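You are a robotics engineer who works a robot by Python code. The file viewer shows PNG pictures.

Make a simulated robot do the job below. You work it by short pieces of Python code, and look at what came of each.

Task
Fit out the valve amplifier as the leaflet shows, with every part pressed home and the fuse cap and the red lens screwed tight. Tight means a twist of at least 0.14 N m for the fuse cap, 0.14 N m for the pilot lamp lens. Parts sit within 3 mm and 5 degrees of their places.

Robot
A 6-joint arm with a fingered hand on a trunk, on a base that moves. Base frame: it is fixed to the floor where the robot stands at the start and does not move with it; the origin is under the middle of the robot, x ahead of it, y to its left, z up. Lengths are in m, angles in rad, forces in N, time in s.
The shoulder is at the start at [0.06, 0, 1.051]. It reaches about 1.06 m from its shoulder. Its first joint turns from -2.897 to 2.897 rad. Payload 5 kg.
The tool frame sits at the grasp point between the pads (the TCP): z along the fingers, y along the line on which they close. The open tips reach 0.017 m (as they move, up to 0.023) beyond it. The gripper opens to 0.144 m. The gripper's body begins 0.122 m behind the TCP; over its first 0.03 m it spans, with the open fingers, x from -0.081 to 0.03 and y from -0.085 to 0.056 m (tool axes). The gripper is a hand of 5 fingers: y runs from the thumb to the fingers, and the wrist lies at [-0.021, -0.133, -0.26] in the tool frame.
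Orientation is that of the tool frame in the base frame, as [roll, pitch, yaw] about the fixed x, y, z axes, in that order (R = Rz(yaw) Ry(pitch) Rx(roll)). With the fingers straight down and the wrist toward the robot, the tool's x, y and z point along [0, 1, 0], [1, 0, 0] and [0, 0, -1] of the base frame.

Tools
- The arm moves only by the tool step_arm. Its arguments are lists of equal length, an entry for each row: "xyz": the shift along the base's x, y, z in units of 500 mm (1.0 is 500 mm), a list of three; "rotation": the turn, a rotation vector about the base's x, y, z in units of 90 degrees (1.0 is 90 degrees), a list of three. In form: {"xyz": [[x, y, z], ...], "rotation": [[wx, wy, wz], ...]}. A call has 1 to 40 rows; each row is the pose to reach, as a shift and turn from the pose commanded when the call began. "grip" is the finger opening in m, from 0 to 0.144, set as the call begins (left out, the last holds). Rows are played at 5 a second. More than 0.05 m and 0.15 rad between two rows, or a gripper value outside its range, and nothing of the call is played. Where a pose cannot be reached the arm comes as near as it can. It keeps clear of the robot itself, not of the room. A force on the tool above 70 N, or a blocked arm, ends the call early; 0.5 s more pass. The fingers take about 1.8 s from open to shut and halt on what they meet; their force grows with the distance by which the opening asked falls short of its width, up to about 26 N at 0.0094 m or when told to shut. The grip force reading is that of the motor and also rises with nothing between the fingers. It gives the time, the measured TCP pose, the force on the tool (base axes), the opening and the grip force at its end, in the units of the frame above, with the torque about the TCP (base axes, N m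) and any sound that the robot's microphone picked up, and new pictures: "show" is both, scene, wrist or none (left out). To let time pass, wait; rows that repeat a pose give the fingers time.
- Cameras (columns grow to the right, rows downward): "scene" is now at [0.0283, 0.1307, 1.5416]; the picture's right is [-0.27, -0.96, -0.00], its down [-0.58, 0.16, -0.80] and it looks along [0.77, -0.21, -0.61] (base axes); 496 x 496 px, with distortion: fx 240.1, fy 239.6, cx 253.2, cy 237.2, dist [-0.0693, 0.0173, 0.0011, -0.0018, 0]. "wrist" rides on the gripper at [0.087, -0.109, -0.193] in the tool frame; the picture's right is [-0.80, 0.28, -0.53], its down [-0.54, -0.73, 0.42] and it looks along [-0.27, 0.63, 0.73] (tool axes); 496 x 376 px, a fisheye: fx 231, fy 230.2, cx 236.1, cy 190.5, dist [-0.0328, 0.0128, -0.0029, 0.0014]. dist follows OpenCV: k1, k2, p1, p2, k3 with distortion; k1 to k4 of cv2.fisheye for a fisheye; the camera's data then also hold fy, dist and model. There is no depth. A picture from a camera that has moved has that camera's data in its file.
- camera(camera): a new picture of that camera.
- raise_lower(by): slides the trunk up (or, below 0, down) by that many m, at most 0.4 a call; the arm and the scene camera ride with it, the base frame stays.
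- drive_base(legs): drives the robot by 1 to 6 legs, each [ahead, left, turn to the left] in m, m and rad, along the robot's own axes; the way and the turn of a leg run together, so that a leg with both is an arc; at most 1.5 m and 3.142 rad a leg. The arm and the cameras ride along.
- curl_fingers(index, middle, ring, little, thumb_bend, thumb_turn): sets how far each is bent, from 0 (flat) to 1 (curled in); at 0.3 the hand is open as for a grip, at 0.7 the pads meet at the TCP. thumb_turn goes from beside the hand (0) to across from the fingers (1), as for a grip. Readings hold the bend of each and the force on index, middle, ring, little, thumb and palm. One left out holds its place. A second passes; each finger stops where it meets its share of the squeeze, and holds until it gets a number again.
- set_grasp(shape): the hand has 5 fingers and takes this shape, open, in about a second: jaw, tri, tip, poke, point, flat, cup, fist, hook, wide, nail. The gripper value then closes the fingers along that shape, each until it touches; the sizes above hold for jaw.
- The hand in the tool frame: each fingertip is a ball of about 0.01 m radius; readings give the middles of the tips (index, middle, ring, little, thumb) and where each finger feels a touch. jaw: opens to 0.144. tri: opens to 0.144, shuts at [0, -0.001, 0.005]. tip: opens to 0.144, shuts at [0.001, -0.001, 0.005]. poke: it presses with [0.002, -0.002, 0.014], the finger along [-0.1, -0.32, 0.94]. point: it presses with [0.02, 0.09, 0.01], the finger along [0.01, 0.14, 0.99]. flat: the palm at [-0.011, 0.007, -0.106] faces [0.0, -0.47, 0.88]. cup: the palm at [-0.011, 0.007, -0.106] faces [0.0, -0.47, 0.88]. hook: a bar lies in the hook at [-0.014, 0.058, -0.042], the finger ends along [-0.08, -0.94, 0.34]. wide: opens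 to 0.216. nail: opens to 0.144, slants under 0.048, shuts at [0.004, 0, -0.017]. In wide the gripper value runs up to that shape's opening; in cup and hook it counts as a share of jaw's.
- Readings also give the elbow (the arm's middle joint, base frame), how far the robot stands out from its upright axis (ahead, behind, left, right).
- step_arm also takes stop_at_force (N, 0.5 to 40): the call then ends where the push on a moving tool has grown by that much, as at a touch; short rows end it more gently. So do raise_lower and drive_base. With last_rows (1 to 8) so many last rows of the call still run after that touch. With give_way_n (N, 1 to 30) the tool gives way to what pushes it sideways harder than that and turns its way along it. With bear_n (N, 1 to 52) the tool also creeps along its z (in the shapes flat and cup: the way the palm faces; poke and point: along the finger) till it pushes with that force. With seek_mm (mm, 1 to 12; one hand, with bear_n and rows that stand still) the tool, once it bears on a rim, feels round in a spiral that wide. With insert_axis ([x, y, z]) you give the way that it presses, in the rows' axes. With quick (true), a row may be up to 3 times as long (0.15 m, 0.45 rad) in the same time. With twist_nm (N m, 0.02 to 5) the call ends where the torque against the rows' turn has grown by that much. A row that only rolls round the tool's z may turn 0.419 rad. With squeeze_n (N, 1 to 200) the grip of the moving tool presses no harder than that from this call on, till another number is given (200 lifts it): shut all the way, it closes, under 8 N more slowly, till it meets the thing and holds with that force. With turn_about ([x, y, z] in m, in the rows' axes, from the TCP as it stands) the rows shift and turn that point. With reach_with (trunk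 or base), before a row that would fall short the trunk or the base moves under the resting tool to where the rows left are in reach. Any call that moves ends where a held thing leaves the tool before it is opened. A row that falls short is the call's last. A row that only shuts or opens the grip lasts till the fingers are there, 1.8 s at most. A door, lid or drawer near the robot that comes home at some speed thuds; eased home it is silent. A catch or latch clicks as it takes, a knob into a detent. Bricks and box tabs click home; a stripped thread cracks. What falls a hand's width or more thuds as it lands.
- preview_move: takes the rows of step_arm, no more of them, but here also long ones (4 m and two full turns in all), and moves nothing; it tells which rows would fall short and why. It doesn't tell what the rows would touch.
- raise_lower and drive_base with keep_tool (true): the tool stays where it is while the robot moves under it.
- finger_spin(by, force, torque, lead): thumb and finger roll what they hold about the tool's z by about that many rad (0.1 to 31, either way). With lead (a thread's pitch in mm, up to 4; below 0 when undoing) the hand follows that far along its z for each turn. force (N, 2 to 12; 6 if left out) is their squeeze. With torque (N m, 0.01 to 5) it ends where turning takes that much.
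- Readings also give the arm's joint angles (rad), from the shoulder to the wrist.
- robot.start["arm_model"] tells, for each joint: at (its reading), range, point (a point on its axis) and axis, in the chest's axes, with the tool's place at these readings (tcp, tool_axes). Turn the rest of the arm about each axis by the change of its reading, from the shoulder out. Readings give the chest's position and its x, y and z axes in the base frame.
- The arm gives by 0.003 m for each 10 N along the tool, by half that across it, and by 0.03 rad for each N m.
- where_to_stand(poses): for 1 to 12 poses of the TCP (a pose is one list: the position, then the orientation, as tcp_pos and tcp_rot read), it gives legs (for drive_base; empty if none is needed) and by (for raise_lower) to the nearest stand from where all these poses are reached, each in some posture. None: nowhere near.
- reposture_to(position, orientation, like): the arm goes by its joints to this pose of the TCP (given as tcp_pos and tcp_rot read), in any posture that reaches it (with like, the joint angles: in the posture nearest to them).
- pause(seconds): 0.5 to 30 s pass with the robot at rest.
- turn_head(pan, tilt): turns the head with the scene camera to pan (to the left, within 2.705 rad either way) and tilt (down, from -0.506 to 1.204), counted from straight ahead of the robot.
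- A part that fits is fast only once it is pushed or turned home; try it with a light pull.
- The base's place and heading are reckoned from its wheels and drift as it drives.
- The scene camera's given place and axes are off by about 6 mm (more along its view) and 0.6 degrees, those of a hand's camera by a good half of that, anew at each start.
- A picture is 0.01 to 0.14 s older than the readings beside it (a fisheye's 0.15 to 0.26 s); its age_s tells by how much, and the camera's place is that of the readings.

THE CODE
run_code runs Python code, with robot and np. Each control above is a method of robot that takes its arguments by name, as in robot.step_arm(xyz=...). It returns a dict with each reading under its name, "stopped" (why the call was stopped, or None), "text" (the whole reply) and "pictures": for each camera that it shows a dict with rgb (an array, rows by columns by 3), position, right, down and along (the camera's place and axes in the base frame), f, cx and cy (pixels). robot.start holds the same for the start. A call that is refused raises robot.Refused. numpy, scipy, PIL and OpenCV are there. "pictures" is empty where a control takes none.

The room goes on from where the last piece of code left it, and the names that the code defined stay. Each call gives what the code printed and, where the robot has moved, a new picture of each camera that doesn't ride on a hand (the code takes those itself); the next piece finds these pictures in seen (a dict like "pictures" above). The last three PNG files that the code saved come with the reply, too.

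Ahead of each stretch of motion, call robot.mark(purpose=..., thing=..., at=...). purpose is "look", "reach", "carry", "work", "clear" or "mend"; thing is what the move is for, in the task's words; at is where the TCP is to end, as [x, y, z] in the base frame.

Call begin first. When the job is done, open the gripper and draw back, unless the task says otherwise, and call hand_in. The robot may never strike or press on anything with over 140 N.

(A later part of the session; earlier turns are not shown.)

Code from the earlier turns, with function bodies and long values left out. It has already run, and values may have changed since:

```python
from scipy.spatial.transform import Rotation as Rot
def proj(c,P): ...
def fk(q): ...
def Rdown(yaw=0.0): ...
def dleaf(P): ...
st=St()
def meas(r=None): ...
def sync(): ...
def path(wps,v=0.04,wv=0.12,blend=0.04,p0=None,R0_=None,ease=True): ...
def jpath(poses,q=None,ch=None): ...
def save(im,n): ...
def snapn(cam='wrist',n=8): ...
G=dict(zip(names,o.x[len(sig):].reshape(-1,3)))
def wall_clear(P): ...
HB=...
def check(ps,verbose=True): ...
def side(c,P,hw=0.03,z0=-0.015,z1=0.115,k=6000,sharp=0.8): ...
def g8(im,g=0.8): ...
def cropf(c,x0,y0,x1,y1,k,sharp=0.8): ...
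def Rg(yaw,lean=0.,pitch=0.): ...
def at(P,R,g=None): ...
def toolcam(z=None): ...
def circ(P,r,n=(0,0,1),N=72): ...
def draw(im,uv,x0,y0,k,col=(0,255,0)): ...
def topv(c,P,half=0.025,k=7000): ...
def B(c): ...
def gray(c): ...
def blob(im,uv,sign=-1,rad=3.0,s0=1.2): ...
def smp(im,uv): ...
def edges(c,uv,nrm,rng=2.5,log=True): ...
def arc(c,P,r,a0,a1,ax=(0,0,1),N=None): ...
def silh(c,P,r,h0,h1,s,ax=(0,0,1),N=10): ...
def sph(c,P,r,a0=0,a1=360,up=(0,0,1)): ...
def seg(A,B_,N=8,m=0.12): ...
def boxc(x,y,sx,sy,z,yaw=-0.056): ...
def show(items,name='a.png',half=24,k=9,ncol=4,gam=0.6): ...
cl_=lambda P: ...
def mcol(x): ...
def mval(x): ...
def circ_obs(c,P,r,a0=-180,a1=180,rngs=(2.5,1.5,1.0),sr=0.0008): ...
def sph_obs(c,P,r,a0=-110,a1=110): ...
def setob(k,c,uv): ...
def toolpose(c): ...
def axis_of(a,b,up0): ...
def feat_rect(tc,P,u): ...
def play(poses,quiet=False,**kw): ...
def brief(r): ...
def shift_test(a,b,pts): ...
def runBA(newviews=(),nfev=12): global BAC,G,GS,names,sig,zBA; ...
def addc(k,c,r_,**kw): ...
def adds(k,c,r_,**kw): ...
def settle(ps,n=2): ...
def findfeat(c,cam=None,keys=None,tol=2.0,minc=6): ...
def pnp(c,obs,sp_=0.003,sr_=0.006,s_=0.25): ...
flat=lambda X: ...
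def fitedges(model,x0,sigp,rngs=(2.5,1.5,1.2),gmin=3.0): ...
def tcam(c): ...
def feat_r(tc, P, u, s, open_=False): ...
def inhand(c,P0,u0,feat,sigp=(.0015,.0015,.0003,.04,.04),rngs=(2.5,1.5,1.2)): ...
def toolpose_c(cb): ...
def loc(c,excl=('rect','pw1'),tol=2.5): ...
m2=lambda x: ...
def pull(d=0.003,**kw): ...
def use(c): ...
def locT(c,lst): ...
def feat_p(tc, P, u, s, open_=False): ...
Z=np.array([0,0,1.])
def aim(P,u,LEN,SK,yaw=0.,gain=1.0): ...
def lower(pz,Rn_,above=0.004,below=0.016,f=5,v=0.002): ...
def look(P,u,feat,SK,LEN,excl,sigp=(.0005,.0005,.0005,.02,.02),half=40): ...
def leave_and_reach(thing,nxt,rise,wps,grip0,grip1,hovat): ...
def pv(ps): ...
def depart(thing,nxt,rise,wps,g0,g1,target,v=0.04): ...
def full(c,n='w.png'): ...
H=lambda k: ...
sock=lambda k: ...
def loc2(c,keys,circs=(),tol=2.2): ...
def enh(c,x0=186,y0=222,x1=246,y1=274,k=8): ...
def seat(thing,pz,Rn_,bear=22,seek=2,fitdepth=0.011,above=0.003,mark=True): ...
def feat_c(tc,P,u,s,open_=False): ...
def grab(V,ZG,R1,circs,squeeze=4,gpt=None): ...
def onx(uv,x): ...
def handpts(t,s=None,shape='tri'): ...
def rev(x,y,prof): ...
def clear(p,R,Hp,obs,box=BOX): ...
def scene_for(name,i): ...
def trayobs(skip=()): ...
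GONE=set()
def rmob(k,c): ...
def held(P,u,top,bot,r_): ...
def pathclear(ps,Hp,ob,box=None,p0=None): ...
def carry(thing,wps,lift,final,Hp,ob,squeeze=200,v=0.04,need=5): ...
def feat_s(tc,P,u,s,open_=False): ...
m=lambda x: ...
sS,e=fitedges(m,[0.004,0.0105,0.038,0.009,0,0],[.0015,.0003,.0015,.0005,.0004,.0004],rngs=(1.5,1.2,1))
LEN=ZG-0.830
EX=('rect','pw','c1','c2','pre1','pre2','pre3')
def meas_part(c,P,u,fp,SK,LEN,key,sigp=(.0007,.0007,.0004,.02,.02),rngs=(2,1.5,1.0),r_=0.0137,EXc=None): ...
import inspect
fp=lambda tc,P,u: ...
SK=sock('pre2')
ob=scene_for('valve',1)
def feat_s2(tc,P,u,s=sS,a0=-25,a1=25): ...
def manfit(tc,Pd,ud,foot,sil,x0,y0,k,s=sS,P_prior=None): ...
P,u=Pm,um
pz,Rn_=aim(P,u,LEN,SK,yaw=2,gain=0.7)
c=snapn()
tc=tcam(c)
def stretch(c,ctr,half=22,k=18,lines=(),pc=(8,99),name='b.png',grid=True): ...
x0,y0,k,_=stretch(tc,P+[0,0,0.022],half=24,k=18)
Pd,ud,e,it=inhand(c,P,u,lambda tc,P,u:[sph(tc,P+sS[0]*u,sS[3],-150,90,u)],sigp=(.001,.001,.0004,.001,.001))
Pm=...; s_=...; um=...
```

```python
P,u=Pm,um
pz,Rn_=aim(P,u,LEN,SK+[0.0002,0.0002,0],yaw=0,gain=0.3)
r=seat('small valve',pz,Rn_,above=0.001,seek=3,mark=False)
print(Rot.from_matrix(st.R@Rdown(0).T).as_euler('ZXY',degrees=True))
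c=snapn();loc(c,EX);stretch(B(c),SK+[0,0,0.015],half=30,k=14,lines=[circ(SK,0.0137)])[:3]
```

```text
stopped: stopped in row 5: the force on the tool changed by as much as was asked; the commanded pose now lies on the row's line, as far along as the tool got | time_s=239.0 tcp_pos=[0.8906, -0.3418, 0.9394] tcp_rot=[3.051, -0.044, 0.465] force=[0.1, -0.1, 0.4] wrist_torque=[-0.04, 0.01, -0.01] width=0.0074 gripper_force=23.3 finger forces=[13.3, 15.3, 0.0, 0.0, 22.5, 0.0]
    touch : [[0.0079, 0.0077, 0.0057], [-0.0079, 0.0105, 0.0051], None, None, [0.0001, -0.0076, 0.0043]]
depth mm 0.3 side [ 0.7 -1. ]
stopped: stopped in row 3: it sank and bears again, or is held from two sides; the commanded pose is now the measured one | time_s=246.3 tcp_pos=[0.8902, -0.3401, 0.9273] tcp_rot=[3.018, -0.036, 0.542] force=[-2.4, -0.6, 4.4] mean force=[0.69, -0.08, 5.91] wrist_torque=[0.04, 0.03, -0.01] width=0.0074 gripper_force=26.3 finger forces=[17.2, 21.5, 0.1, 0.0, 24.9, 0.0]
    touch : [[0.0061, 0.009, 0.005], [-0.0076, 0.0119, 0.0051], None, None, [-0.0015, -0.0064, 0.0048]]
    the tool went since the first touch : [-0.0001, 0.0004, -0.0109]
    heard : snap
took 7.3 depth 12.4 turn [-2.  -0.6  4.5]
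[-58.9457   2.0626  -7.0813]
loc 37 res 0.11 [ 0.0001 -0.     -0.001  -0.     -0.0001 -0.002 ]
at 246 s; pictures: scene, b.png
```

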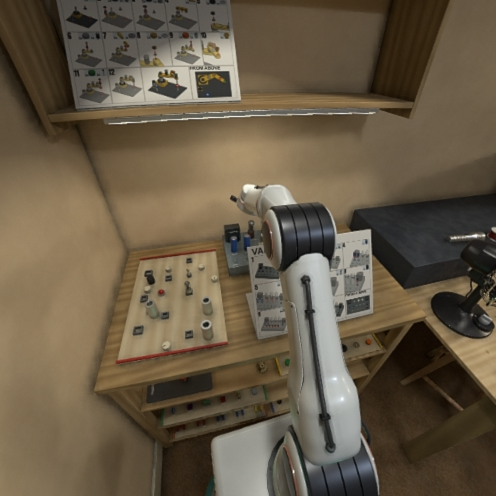

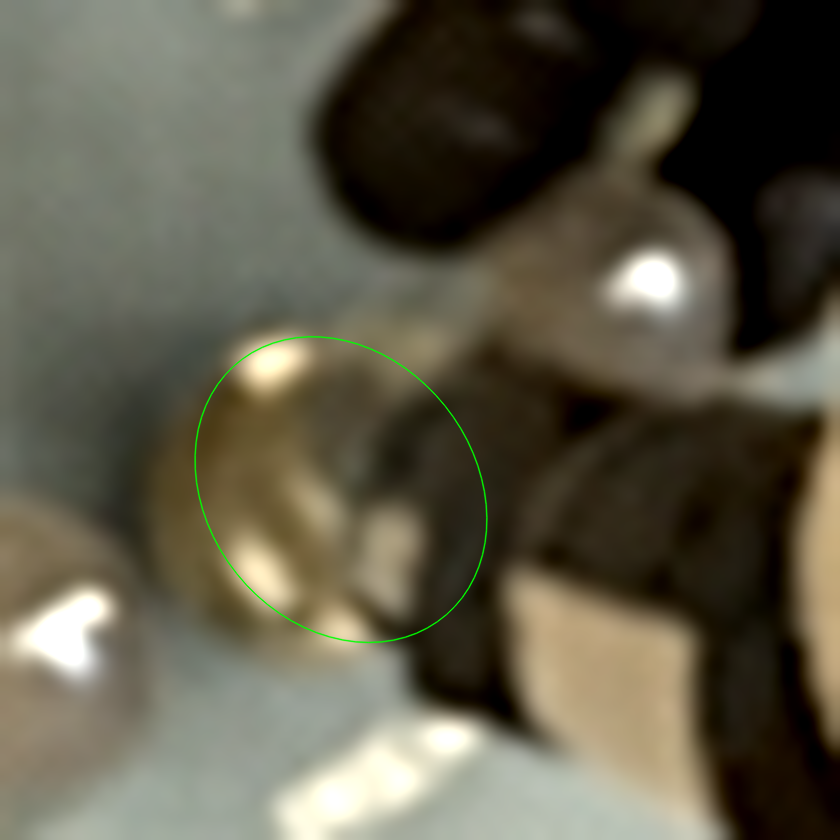

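```python
r=pull(0.0045)
ob=scene_for('valve',2)
for lean,pitch in((3,6),(6,8),(0,8)):
  print(lean,pitch,[(yaw,)+tuple(round(float(clear(at(sock('pre3')+[0,0,0.038],Rg(yaw,lean,pitch))[0],Rg(yaw,lean,pitch),handpts(t,t+0.003),ob)[0]*1e3)) for t in(0.013,0.02)) for yaw in range(-100,-15,6)])
```

```text
pull None [0.8916, -0.3409, 0.9281] [-2.2, -0.25, -4.91] [-2.6, -0.7, -5.7] None
3 6 [(-100, 5, -1), (-94, 4, -1), (-88, 5, -1), (-82, 6, 1), (-76, 8, 3), (-70, 7, 3), (-64, 6, 1), (-58, 7, 1), (-52, 8, 2), (-46, 10, 4), (-40, 8, 3), (-34, 5, 0), (-28, 2, -3), (-22, 1, -5), (-16, 1, -3)]
6 8 [(-100, 3, -2), (-94, 3, -3), (-88, 4, -2), (-82, 5, 0), (-76, 7, 2), (-70, 9, 4), (-64, 8, 2), (-58, 8, 2), (-52, 9, 3), (-46, 11, 5), (-40, 9, 5), (-34, 6, 1), (-28, 3, -2), (-22, 1, -4), (-16, 1, -3)]
0 8 [(-100, 4, -2), (-94, 3, -3), (-88, 3, -2), (-82, 4, -1), (-76, 6, 1), (-70, 7, 2), (-64, 7, 1), (-58, 7, 1), (-52, 9, 3), (-46, 11, 6), (-40, 8, 4), (-34, 5, 0), (-28, 3, -2), (-22, 2, -3), (-16, 3, -2)]
at 247 s; pictures: scene
```

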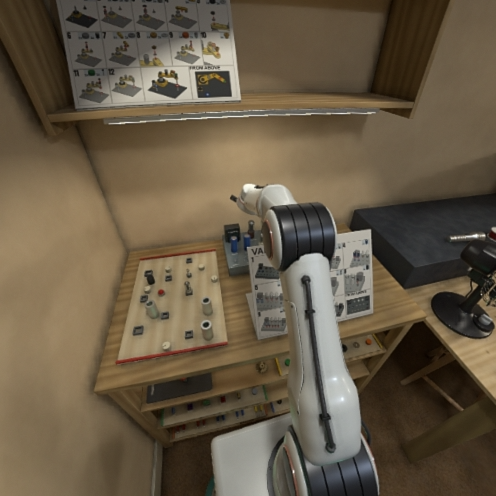

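```python
sync()
V=G['svB'].copy();R1=Rg(44,5,6);hv=at([V[0],V[1],0.92],R1)
wps=[(np.array((0.85,-0.26,0.995)),Rg(-40,4,6)),(np.array((0.77,-0.03,0.98)),Rg(25,5,6)),(hv[0]+[0.0,0,0.025],R1),hv]
ps=settle(path([(st.p+[0,0,0.055],st.R)]+wps,v=0.04,blend=0.022),2)
ob=scene_for('valve',1);ob.update(trayobs())
pc=pathclear(ps,handpts(0.023,0.025),ob);print(pc,clear(*at([V[0],V[1],0.879],R1),handpts(0.028,0.029),trayobs(('svB',)),{}))
assert pc[0]>4
r=depart('small valve','small valve',0.055,wps,0.027,0.036,at([V[0],V[1],0.879],R1)[0])
c=snapn();full(c)
items=[]
print(adds('svB',c,0.0098,a0=-130,a1=80),addc('canC2',c,0.0165),addc('knD',c,0.0117),addc('knA',c,0.0117),addc('fcapT',c,0.0125),addc('canB',c,0.0165))
show(items,half=26,k=7,ncol=3)
```

```text
(np.float64(8.9), 'pre1', 0) (np.float64(0.0400582127118737), 'canB')
n=21 leaf 0.033 wall 0.094 shelf 0.110 ikerr 0.0000 dqmax 0.31 qend [-0.13  0.33  0.    1.86  0.82  0.67 -1.54] ['every row is in reach']
stopped: None | time_s=254.4 tcp_pos=[0.742, 0.0377, 0.9264] tcp_rot=[3.034, -0.094, 2.335] force=[-0.3, -0.2, 0.3] mean force=[-0.16, -0.06, -0.79] wrist_torque=[0.0, 0.03, -0.01] width=0.0364 gripper_force=0.0 finger forces=[0.0, 0.0, 0.0, 0.0, 0.1, 0.0]
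0.00976585703234589 0.016166345368763754 0.011839203117392469 0.012098642046766778 0.012416661677484004 0.016157734534510335
at 254 s; pictures: scene, w.png, a.png
```

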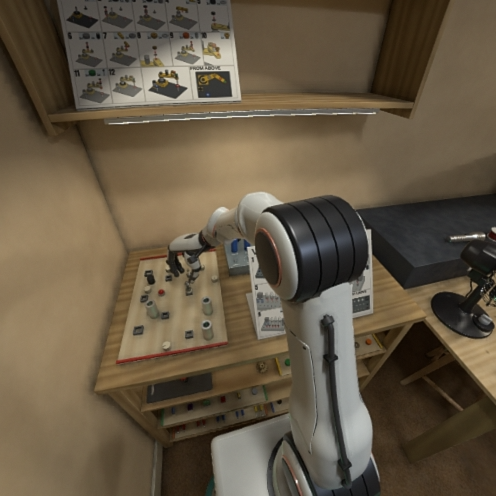

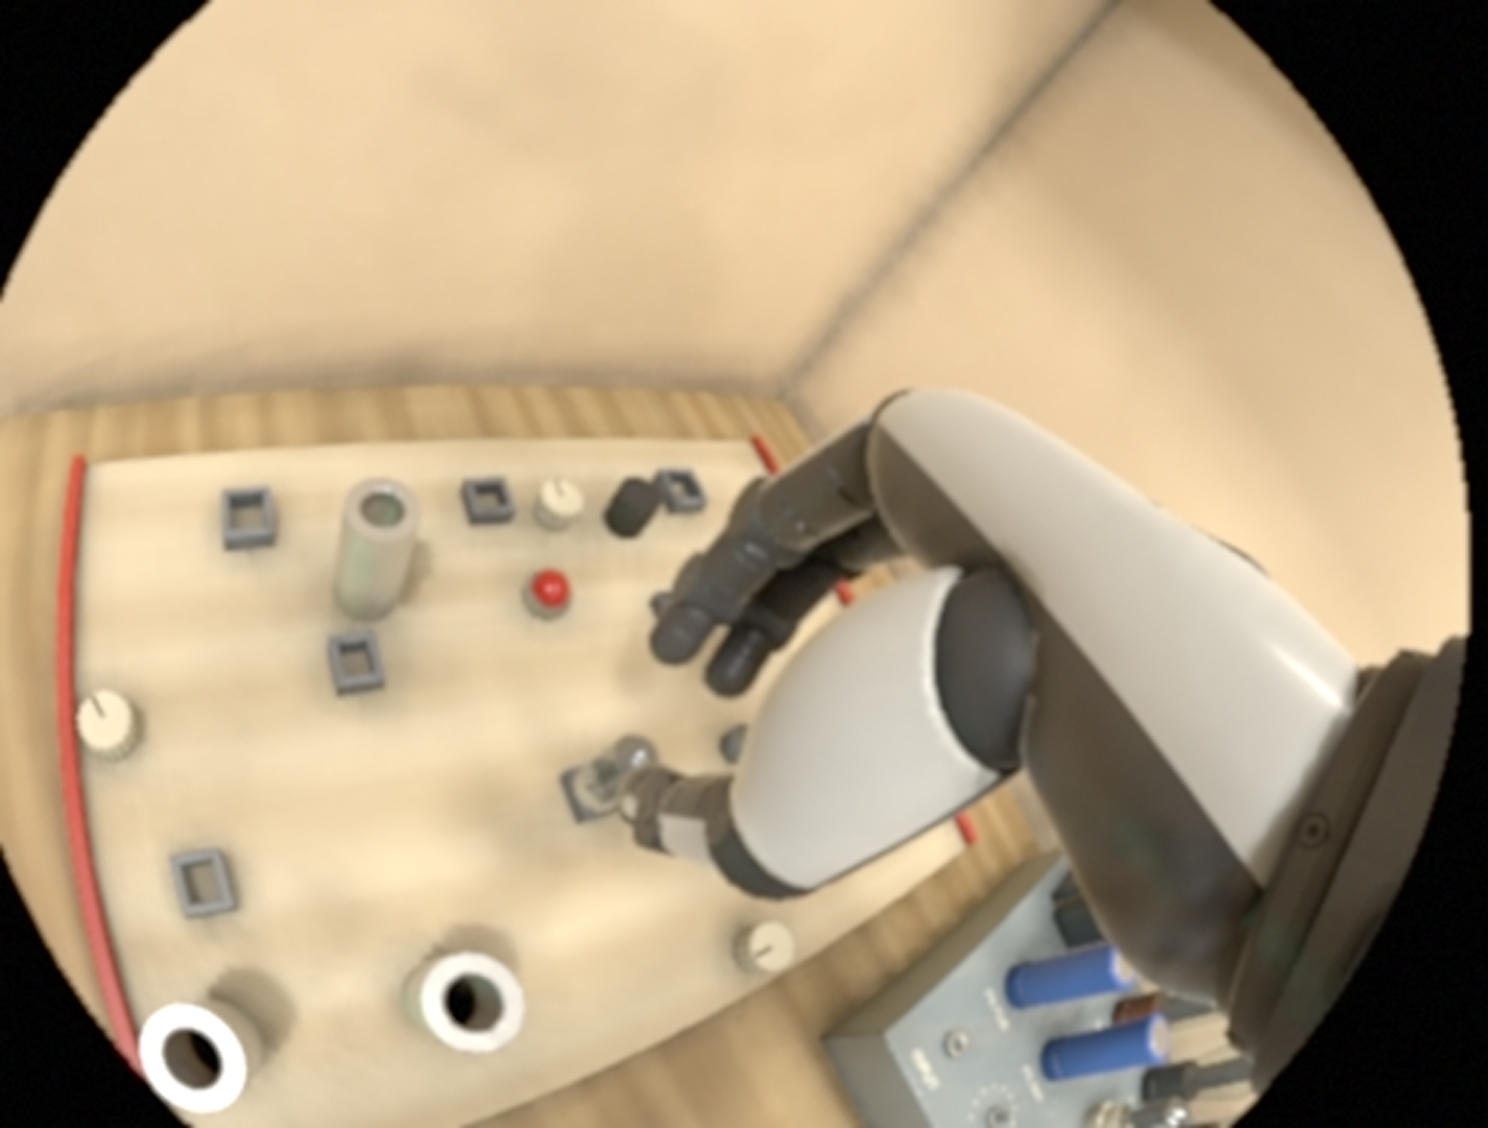

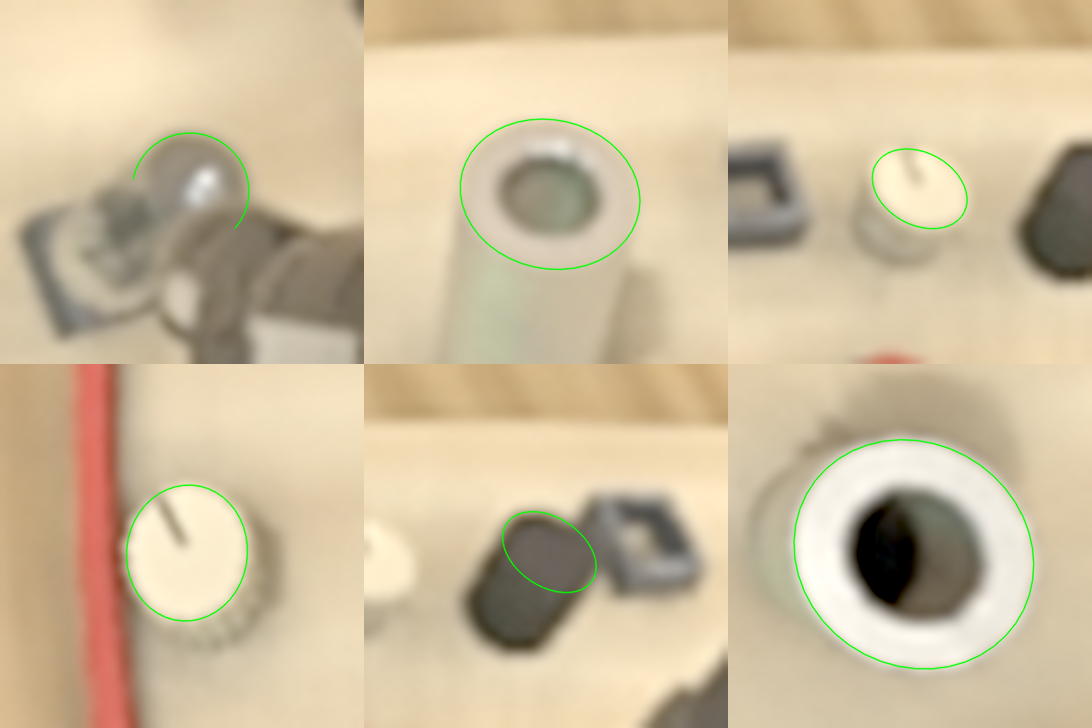

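```python
items=[]
print(addc('canA',c,0.0162),addc('knB',c,0.0117))
old={k:G[k].copy() for k in G}
runBA([c])
for k in('svB','knA','knB','canA','canB','canC2','knD','fcapT','pre3'): print(k,G[k],((G[k]-old[k])*1e3).round(1))
cT=c;show(items,half=30,k=7,name='b.png')
use(c);V=G['svB'].copy();V[2]=0.8829;assert np.linalg.norm((G['svB']-old['svB'])[:2])<0.002
robot.mark(purpose='reach',thing='small valve',at=list(map(float,at([V[0],V[1],0.879],R1)[0])))
a,b,P0,u0=grab(V,0.879,R1,[('knA',0.0118),('canC2',0.0162),('knD',0.0117),('canB',0.0162)])
P,u,e,it=inhand(b,P0,u0,fp,sigp=(.001,.001,.0003,.03,.03));print(P,u,e)
pa,Ra=toolpose(a);Pa=Ra.T@(np.array([V[0],V[1],0.879])-pa)
show([(tcam(a),Pa+[0,0,0.015],fp(tcam(a),Pa,Ra.T@Z)),it,(tcam(b),P+[0,0,0.015],[])],half=30,k=8,ncol=3)
```

```text
0.01628807848826746 0.011993830328904064
hand-eye [-0.0034  0.0037 -0.0008  0.0065 -0.0046  0.005 ] +- [0.0004 0.0004 0.0014 0.0011 0.001  0.0009] rms 0.9
svB [0.7427 0.0382 0.8823] [-0.1  0.  -0.2]
knA [0.5429 0.1171 0.8468] [0.1 0.1 0.2]
knB [ 0.7823 -0.0627  0.8457] [ 0.3 -0.1  0.6]
canA [ 0.552  -0.0105  0.8949] [ 0.1 -0.1  0. ]
canB [ 0.6427 -0.0205  0.8946] [ 0.  -0.2  0.1]
canC2 [0.6752 0.1606 0.8949] [0.  0.  0.3]
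knD [0.7902 0.1898 0.8468] [-0.   0.   0.2]
fcapT [0.8329 0.1792 0.8569] [-0.   0.2  0. ]
pre3 [ 0.8881 -0.4026  0.8856] [0.1 0.1 0.1]
stopped: None | time_s=257.6 tcp_pos=[0.7424, 0.036, 0.8839] tcp_rot=[3.03, -0.086, 2.346] force=[0.1, 0.3, 1.1] mean force=[0.01, 0.07, 0.51] wrist_torque=[0.04, 0.01, 0.02] width=0.0104 gripper_force=3.4 finger forces=[2.7, 0.9, 0.1, 0.0, 3.8, 0.0]
    touch : [[0.0077, 0.0079, 0.0053], [-0.0056, 0.0071, 0.0048], None, None, [0.0002, -0.01, 0.0059]]
[[0.0123, 0.0161, 0.0057], [-0.0128, 0.0147, 0.0056], [-0.035, -0.0097, -0.0821], [-0.0515, -0.0107, -0.0911], [0.0001, -0.0192, 0.0044]]
locT [0.12 0.24 0.08 0.12] [ 0.0004  0.0006  0.0002  0.0007 -0.0001 -0.0017]
locT [0.05 0.23 0.16 0.17] [ 0.0003  0.0006  0.0002  0.001  -0.0008 -0.0021]
between [0.0001 0.0001 0.0004]
P0 [ 0.0009 -0.0007  0.0058] [ 0.0854  0.111  -0.9901]
[0.0015 0.0004 0.0058] [ 0.0882  0.1085 -0.9902] [0.0002 0.0002 0.0003 0.0081 0.0046]
at 258 s; pictures: scene, b.png, a.png
```

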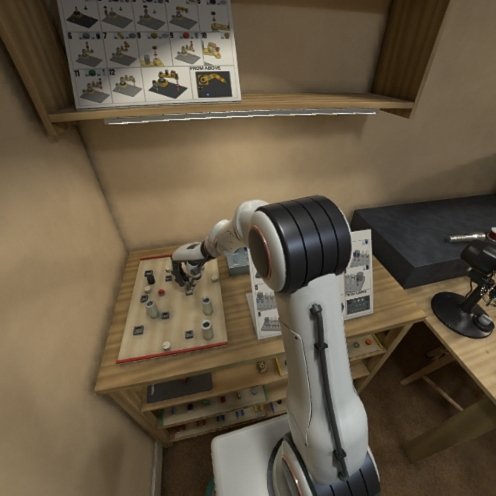

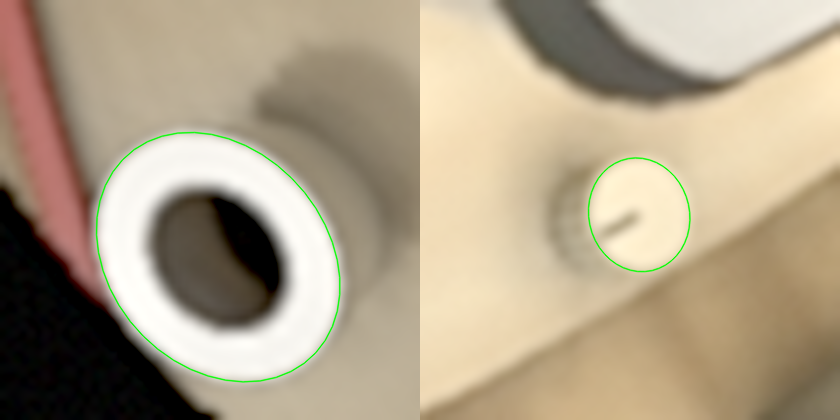

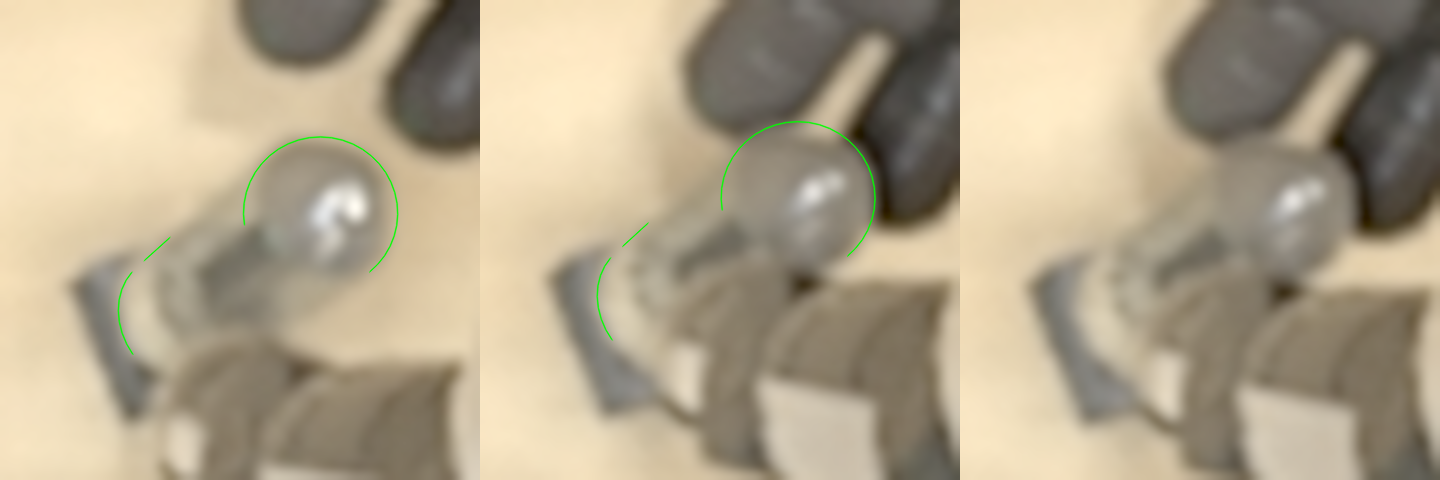

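```python
light=np.array(st.r['fingertips']);use(b)
SK=sock('pre3');key='pre3'
Rf=Rg(44-89,3.5,5.5)
u=Rf.T@Z
pz=SK-Rf@(P-LEN*u)
GONE.add('svB') if isinstance(GONE,set) else GONE.append('svB')
ob=scene_for('valve',2);ob.update(trayobs())
Hp=np.r_[handpts(0.0145,0.017),held(P,u,0.015,0.04,0.0106)]
wps=[(np.array((0.775,-0.04,0.975)),Rg(25,5,6)),(np.array((0.825,-0.27,0.995)),Rg(-30,4,6)),(pz+[-0.04,0.0,0.045],Rf),(pz+[0,0,0.025],Rf),(pz+[0,0,0.004],Rf)]
r=carry('small valve',wps,0.045,pz,Hp,ob)
print(light[:2,1],np.array(r['fingertips'])[:2,1])
c=snapn();loc(c,EX);use(c);tc=tcam(c)
print('off',((SK-(st.p+st.R@(P-LEN*u)))*1e3).round(1),st.R@u)
x0,y0,k,im1=stretch(tc,P+[0,0,0.022],half=24,k=18,name=None);im2=stretch(tc,P+[0,0,0.022],half=24,k=18,name=None,lines=feat_s2(tc,P,u,s=s_,a0=-90,a1=60))[3];save(np.hstack([im1,im2]),'b.png');print(x0,y0)
```

```text
clearance (np.float64(17.6), 'pw2', 20)
n=23 leaf 0.004 wall 0.090 shelf 0.125 ikerr 0.0000 dqmax 0.28 qend [ 0.25  0.58  0.    1.43 -0.8   0.63  0.86] ['every row is in reach']
Traceback (most recent call last):
  File "code110", line 10, in <module>
    r=carry('small valve',wps,0.045,pz,Hp,ob)
  File "code83", line 13, in carry
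    pc=pathclear(ps,Hp,ob);print('clearance',pc);assert check(ps) and pc[0]>=need
                                                        ^^^^^^^^^^^^^^^^^^^^^^^^^
AssertionError
at 258 s; pictures: scene
```

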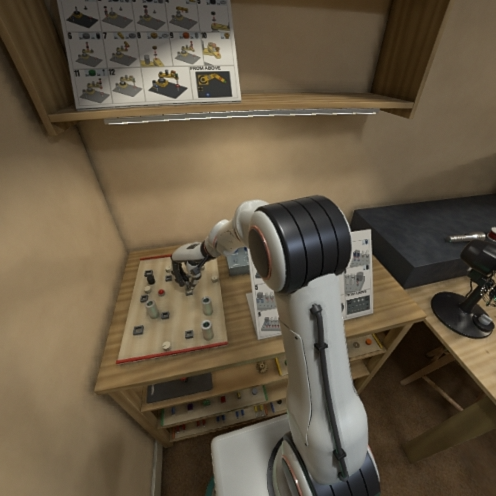

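```python
def tryp(wps,lift,Hp,ob):
    ps=[(st.p+[0,0,0.002],st.R),(st.p+[0,0,0.007],st.R)]
    ps+=settle(path([(st.p+[0,0,lift],st.R)]+wps,p0=ps[-1][0],R0_=st.R,v=0.04,blend=0.02),2)
    print(pathclear(ps,Hp,ob));return check(ps)
for a1,a2 in((((0.79,-0.02,0.985),15),((0.85,-0.24,1.01),-35)),(((0.80,-0.02,0.985),10),((0.86,-0.22,1.015),-40)),(((0.80,-0.02,0.985),10),((0.84,-0.22,1.01),-45))):
    wps=[(np.array(a1[0]),Rg(a1[1],5,6)),(np.array(a2[0]),Rg(a2[1],4,5.5)),(pz+[-0.025,0.005,0.06],Rf),(pz+[0,0,0.03],Rf),(pz+[0,0,0.004],Rf)]
    tryp(wps,0.045,Hp,ob)
```

```text
(np.float64(17.6), 'pw2', 22)
n=25 leaf 0.004 wall 0.090 shelf 0.104 ikerr 0.0000 dqmax 0.27 qend [ 0.25  0.58  0.    1.43 -0.8   0.63  0.86] ['every row is in reach']
(np.float64(15.2), 'c2', 16)
n=26 leaf 0.004 wall 0.090 shelf 0.096 ikerr 0.0000 dqmax 0.33 qend [ 0.25  0.58  0.    1.43 -0.8   0.63  0.86] ['every row is in reach']
(np.float64(17.6), 'pw2', 24)
n=27 leaf 0.004 wall 0.090 shelf 0.104 ikerr 0.0000 dqmax 0.33 qend [ 0.25  0.58  0.    1.43 -0.8   0.63  0.86] ['every row is in reach']
at 258 s; pictures: scene
```

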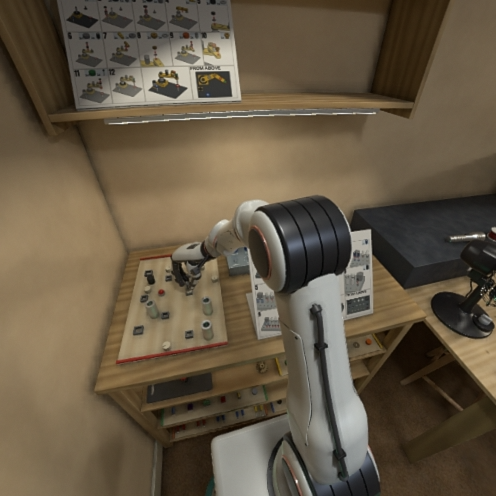

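```python
def leafrows(ps):
    Q,E=jpath(ps);ch=np.array(st.r['chest position']);o=[]
    for (p,R),q in zip(ps,Q):
        pts=fk(q)[2]+ch;fa=np.array([pts[4]+(pts[5]-pts[4])*t for t in np.linspace(0,1,8)])
        H_=np.r_[p+HB[:,:3]@R.T,fa];rad=np.r_[HB[:,3],np.full(8,.06)];d=dleaf(H_)-rad;o.append((round(d.min()*1e3),int(d.argmin())))
    return o
wps=[(np.array((0.775,-0.04,0.975)),Rg(25,5,6)),(np.array((0.825,-0.27,0.995)),Rg(-30,4,6)),(pz+[-0.04,0.0,0.045],Rf),(pz+[0,0,0.025],Rf),(pz+[0,0,0.004],Rf)]
ps=[(st.p+[0,0,0.002],st.R),(st.p+[0,0,0.007],st.R)];ps+=settle(path([(st.p+[0,0,0.045],st.R)]+wps,p0=ps[-1][0],R0_=st.R,v=0.04,blend=0.02),2)
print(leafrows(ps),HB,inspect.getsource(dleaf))
s=snapn('scene');save(g8(cropf(s,170,180,320,330,6),0.8),'a.png')
```

```text
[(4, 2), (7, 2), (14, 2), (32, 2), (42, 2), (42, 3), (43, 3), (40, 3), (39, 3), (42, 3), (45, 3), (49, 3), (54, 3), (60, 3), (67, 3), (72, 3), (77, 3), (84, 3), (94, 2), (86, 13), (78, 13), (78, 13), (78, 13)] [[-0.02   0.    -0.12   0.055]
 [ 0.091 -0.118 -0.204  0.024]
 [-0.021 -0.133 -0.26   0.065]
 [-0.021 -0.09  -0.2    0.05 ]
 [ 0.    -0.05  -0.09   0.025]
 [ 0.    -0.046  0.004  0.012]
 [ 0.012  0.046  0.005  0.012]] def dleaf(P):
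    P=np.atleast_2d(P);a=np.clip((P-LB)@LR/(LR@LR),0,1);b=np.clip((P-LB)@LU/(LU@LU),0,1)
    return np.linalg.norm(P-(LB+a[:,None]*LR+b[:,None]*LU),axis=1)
at 258 s; pictures: a.png
```

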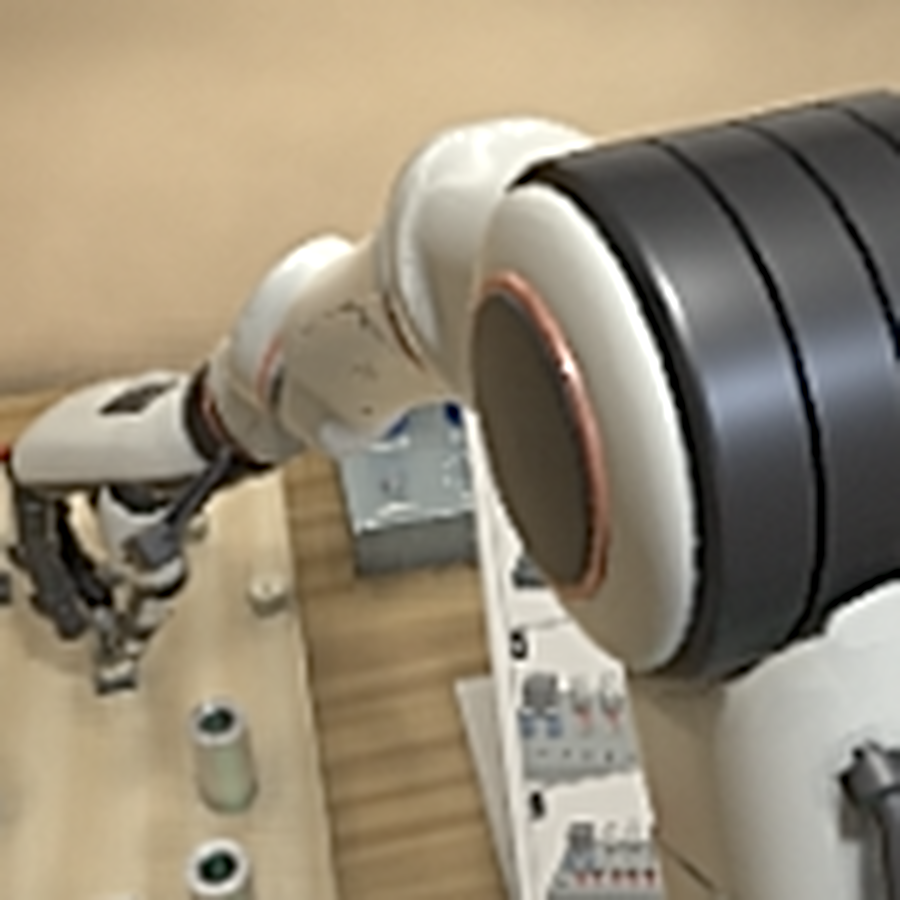

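```python
print(pathclear(ps,Hp,ob))
robot.mark(purpose='carry',thing='small valve',at=list(map(float,pz)))
r=play(ps,squeeze_n=200,grip=0.0)
print(light[:2,1],np.array(r['fingertips'])[:2,1])
c=snapn();loc(c,EX);use(c);tc=tcam(c)
print('off',((SK-(st.p+st.R@(P-LEN*u)))*1e3).round(1),st.R@u)
x0,y0,k,im1=stretch(tc,P+[0,0,0.022],half=24,k=18,name=None);im2=stretch(tc,P+[0,0,0.022],half=24,k=18,name=None,lines=feat_s2(tc,P,u,s=s_,a0=-90,a1=60))[3];save(np.hstack([im1,im2]),'b.png');print(x0,y0)
```

```text
(np.float64(17.6), 'pw2', 20)
stopped: None | time_s=262.4 tcp_pos=[0.8862, -0.4041, 0.9442] tcp_rot=[3.051, -0.057, 0.789] force=[0.1, -0.8, -0.5] mean force=[0.15, -0.14, -0.34] wrist_torque=[-0.05, 0.01, 0.02] width=0.0082 gripper_force=25.9 finger forces=[16.3, 9.6, 0.0, 0.0, 24.5, 0.0]
    touch : [[0.0098, 0.0079, 0.0053], [-0.0077, 0.0074, 0.0048], None, None, [0.0, -0.0091, 0.0045]]
[0.0161 0.0147] [0.013  0.0125]
loc 43 res 0.09 [-0.0003 -0.0004  0.0003  0.0003  0.0002 -0.0006]
off [ 1.2  1.4 -4.4] [ 0.0069 -0.0011  1.    ]
190 220
at 262 s; pictures: scene, b.png
```

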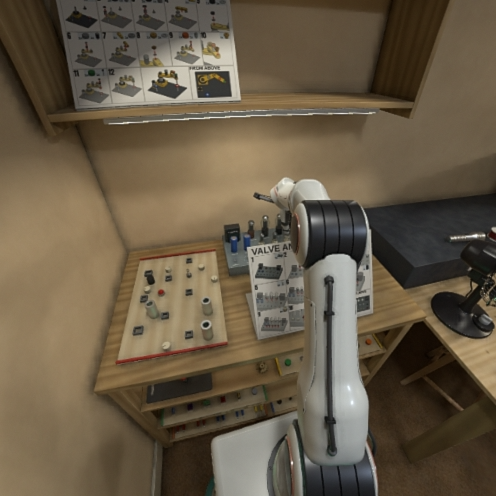

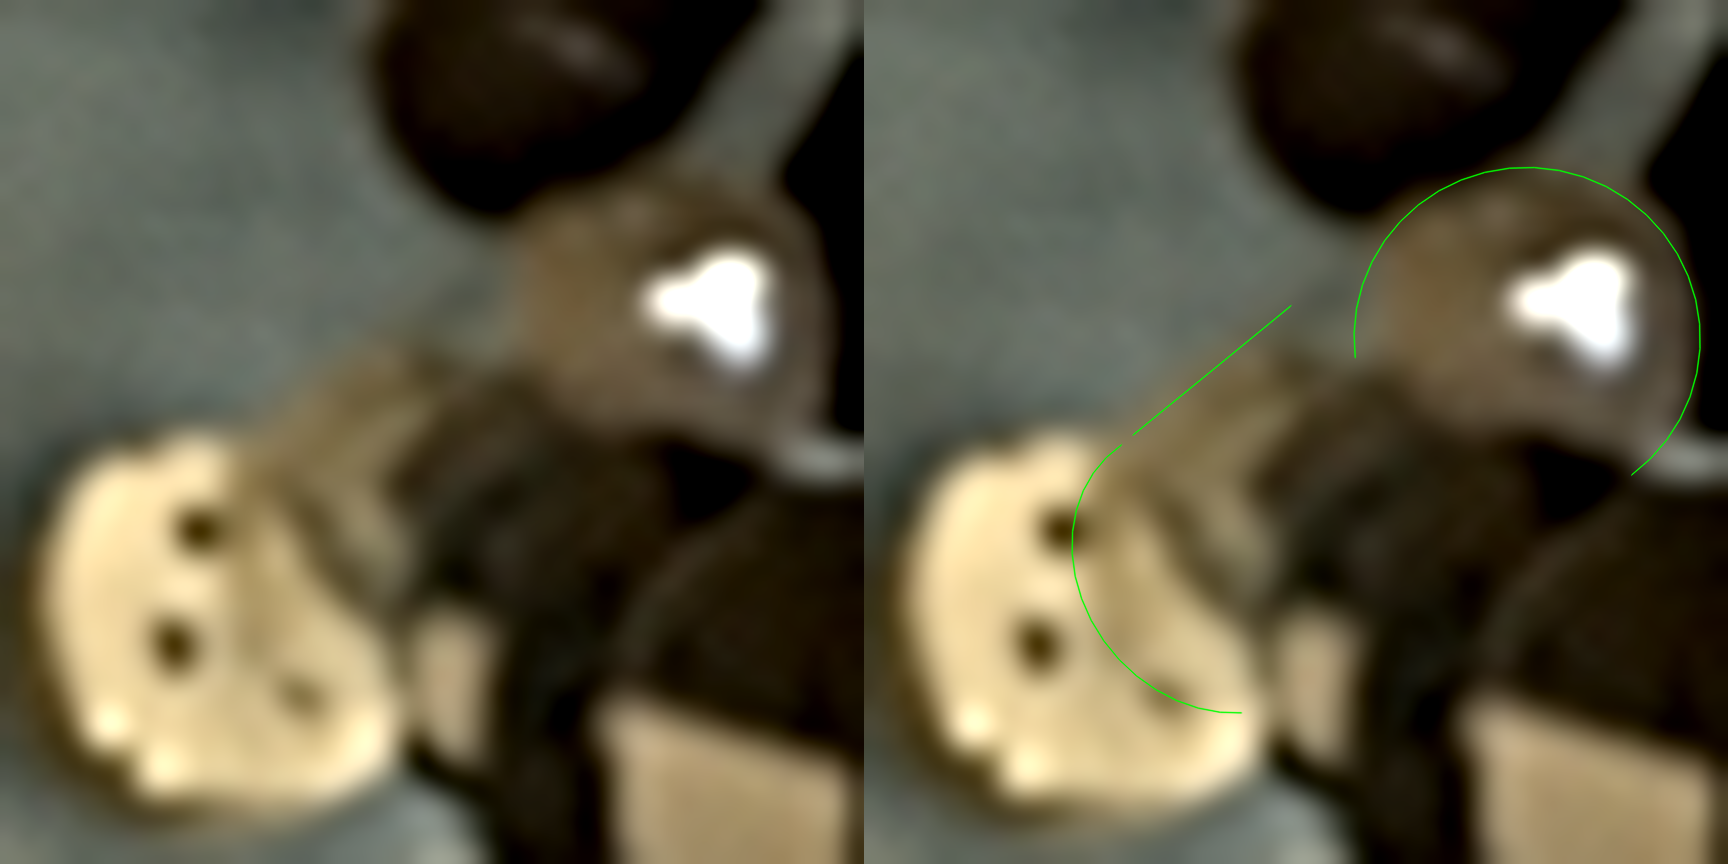

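```python
Pd,ud,e,it=inhand(c,P,u,lambda tc,P,u:[sph(tc,P+sS[0]*u,sS[3],-150,90,u)],sigp=(.001,.001,.0004,.001,.001));print(Pd,ud)
Pm,um=manfit(tc,Pd,ud,[(228,480),(222,550),(238,615),(300,680)],[(290,398),(380,335)],x0,y0,18,s=s_)
print(Pm,um,((SK-(st.p+st.R@(Pm-LEN*um)))*1e3).round(1),st.R@um)
holes=[(st.R.T@(G[f'pre3_h{i}']-st.p))[None] for i in range(4)]
stretch(tc,P+[0,0,0.022],half=24,k=18,lines=feat_s2(tc,Pm,um,s=s_,a0=-90,a1=60)+holes,pc=(30,99))[:3]
```

```text
[0.0016 0.0003 0.0058] [ 0.061   0.0957 -0.9935]
[ 0.21  0.33 -0.06 -0.23  0.43  0.09 -0.35 -0.04]
[0.0016 0.0005 0.0058] [ 0.0654  0.0613 -0.996 ] [ 0.   2.7 -4.5] [-0.0144  0.0263  0.9996]
at 262 s; pictures: b.png
```

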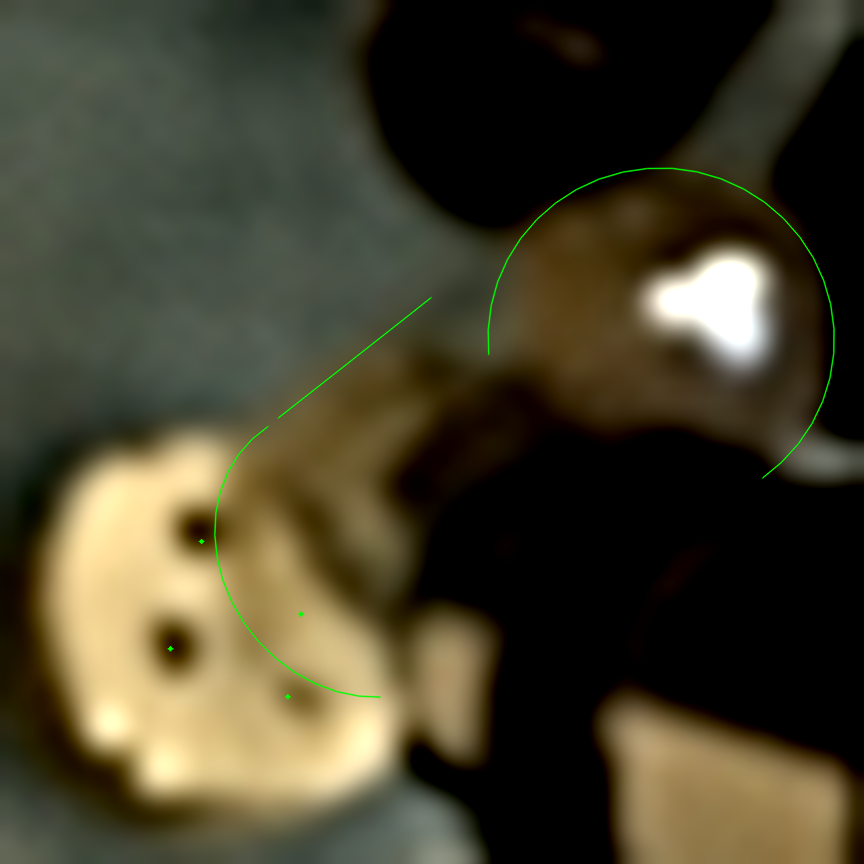

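```python
P,u=Pm,um
pz,Rn_=aim(P,u,LEN,SK,yaw=3,gain=0.6);print(pz,st.p)
r=seat('small valve',pz,Rn_,above=0.0015,seek=3,mark=True)
print(Rot.from_matrix(st.R@Rdown(0).T).as_euler('ZXY',degrees=True))
c=snapn();loc(c,EX);stretch(B(c),SK+[0,0,0.015],half=30,k=14,lines=[circ(SK,0.0137)])[:3];full(c)
```

```text
[ 0.886  -0.4028  0.9402] [ 0.8855 -0.4045  0.9446]
stopped: stopped in row 6: the force on the tool changed by as much as was asked; the commanded pose now lies on the row's line, as far along as the tool got | time_s=264.2 tcp_pos=[0.8888, -0.4027, 0.9401] tcp_rot=[3.068, -0.066, 0.839] force=[0.2, -0.3, 1.7] wrist_torque=[0.02, 0.0, -0.04] width=0.0078 gripper_force=26.1 finger forces=[17.9, 7.9, 0.1, 0.0, 24.5, 0.0]
    touch : [[0.0097, 0.0079, 0.0053], [-0.0072, 0.0065, 0.0056], None, None, [0.0, -0.0089, 0.0046]]
depth mm 0.1 side [2.8 0.1]
stopped: None | time_s=281.1 tcp_pos=[0.8887, -0.4025, 0.9397] tcp_rot=[3.064, -0.064, 0.84] force=[-0.1, -2.3, 5.0] mean force=[-0.39, -0.36, 4.8] wrist_torque=[-0.05, -0.02, -0.01] width=0.008 gripper_force=26.0 finger forces=[23.2, 15.1, 0.0, 0.0, 23.8, 0.0]
    touch : [[0.0073, 0.0096, 0.0046], [-0.0065, 0.0083, 0.0058], None, None, [-0.002, -0.0092, 0.0059]]
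    the tool went since the first touch : [-0.0006, 0.0001, -0.0001]
took 16.9 depth 0.5 turn [-0.1 -0.3  0.1]
[-41.8715   3.6669  -4.4457]
loc 43 res 0.14 [-0.0011 -0.0009 -0.0012 -0.0003  0.0008  0.0003]
at 281 s; pictures: scene, b.png, w.png
```

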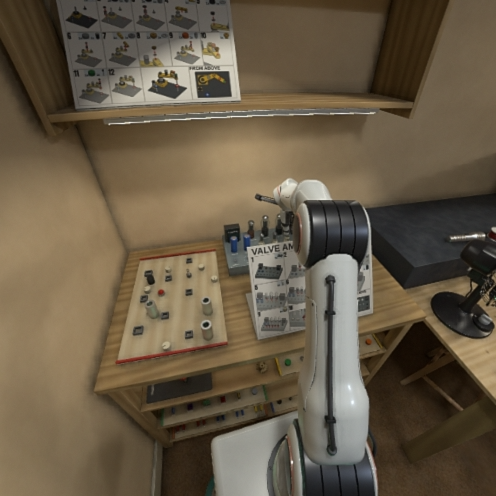

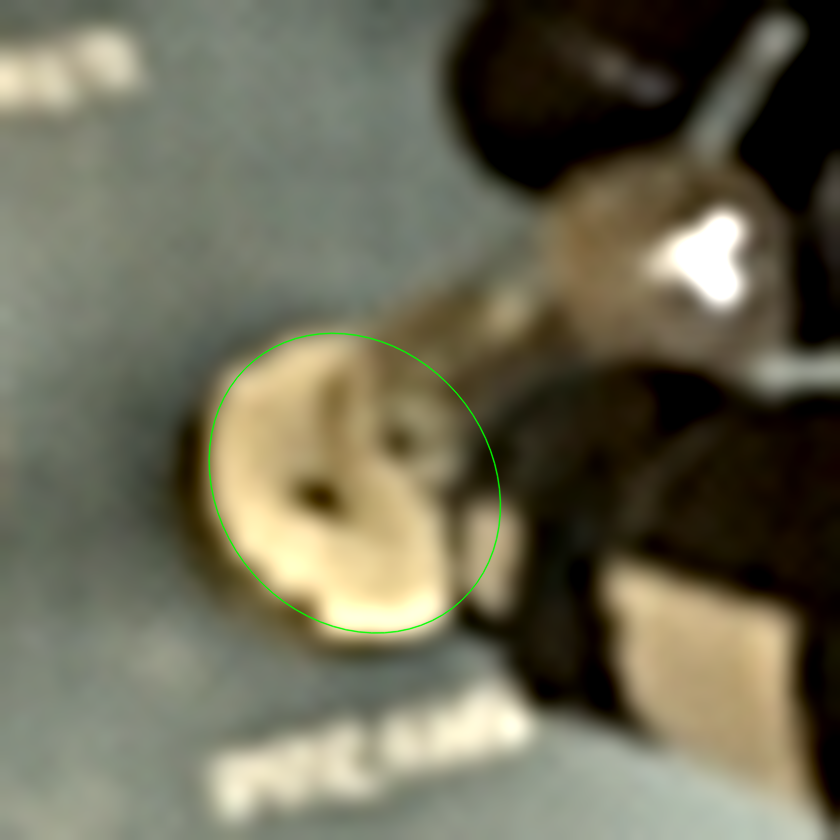

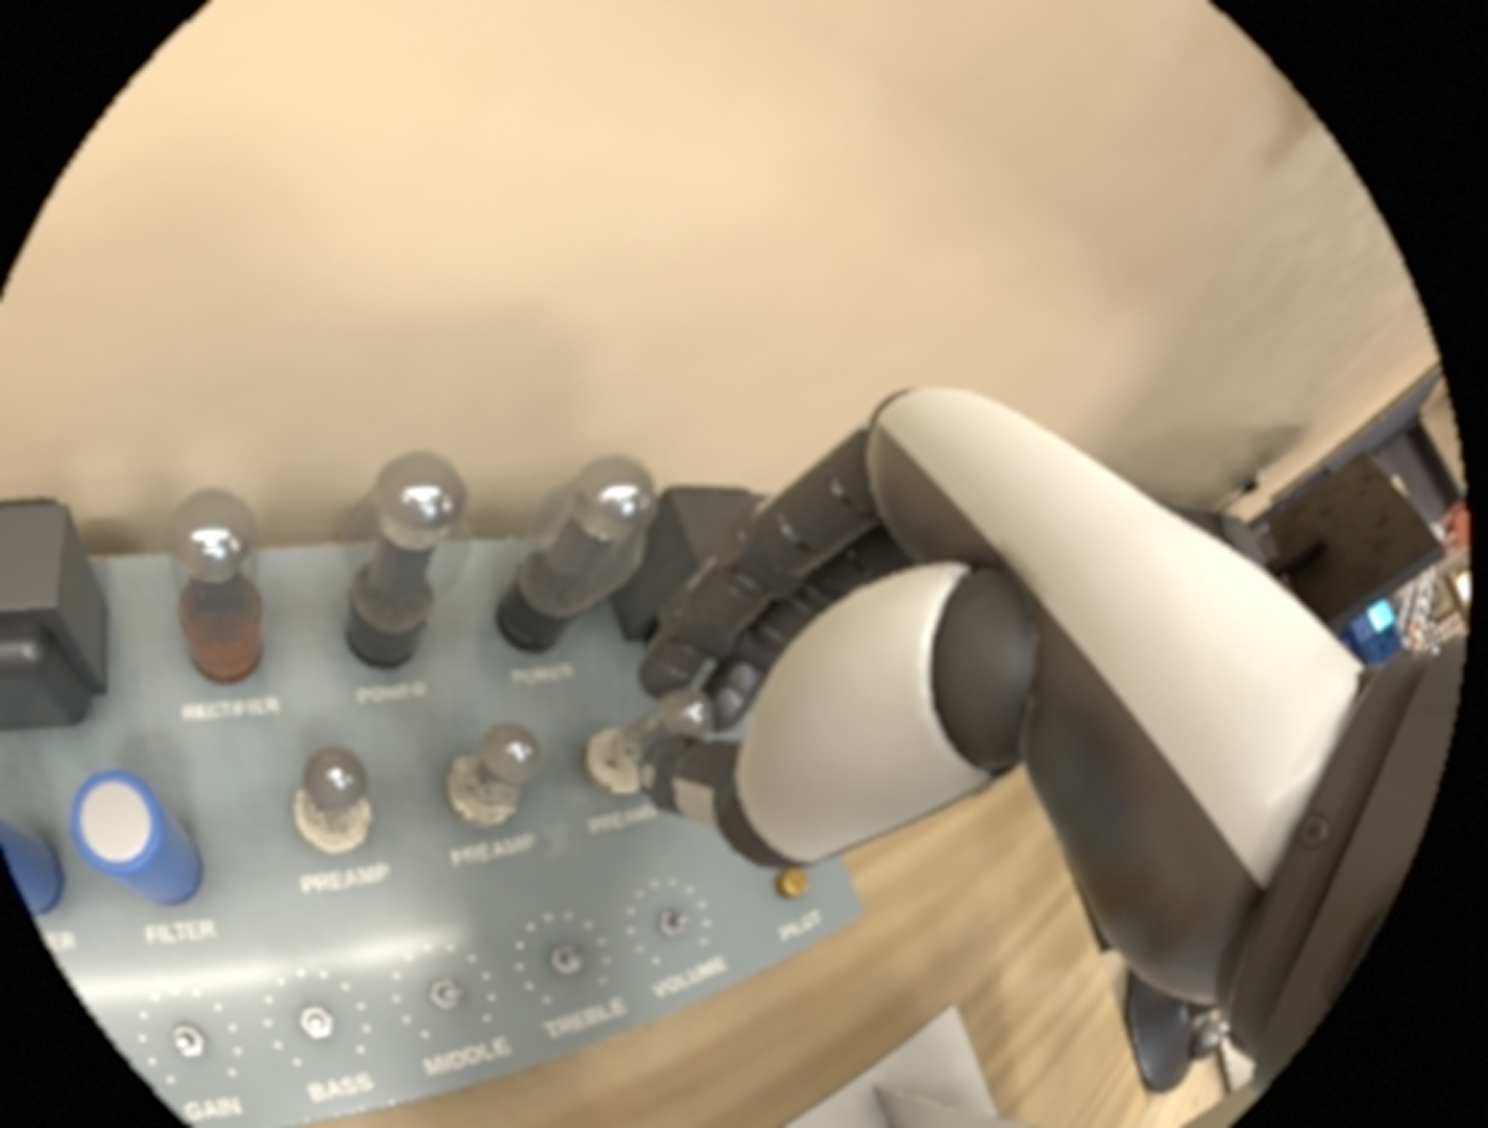

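```python
c=snapn(n=16);loc(c,EX);use(c);tc=tcam(c)
print(st.p,meas()[0],'off',((SK-(st.p+st.R@(P-LEN*u)))*1e3).round(1),st.R@u)
holes=[(st.R.T@(G[f'pre3_h{i}']-st.p))[None] for i in range(4)]
x0,y0,k,im1=stretch(tc,P+[0,0,0.022],half=24,k=18,name=None);im2=stretch(tc,P+[0,0,0.022],half=24,k=18,name=None,lines=feat_s2(tc,P,u,s=s_,a0=-90,a1=60)+holes)[3];save(np.hstack([im1,im2]),'b.png');print(x0,y0)
print(st.r['fingertips'])
for L in st.log[-4:]: print(L['tcp_pos'],L['tcp_rot'],L['joint angles'],L['chest position'])
```

```text
loc 43 res 0.13 [-0.0011 -0.0009 -0.0012 -0.0003  0.0008  0.0003]
[ 0.8865 -0.4031  0.9388] [ 0.8887 -0.4025  0.9397] off [-0.7  0.4  1.3] [-0.0108  0.0119  0.9999]
190 220
[[0.0111, 0.0133, 0.006], [-0.012, 0.0133, 0.0062], [-0.0366, -0.0055, -0.0932], [-0.0533, -0.008, -0.0998], [-0.0026, -0.0164, 0.0036]]
[0.7424, 0.036, 0.8839] [3.03, -0.086, 2.346] [-0.119, 0.389, 0.0, 1.887, 0.963, 0.63, -1.686] [0.0944, -0.1674, 1.0508]
[0.8862, -0.4041, 0.9442] [3.051, -0.057, 0.789] [0.25, 0.576, 0.0, 1.424, -0.792, 0.637, 0.84] [0.0942, -0.1688, 1.0511]
[0.8888, -0.4027, 0.9401] [3.068, -0.066, 0.839] [0.265, 0.581, 0.0, 1.422, -0.689, 0.6, 0.726] [0.0941, -0.1688, 1.0511]
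[0.8887, -0.4025, 0.9397] [3.064, -0.064, 0.84] [0.264, 0.579, 0.0, 1.426, -0.7, 0.595, 0.737] [0.0939, -0.1688, 1.0511]
at 281 s; pictures: b.png
```

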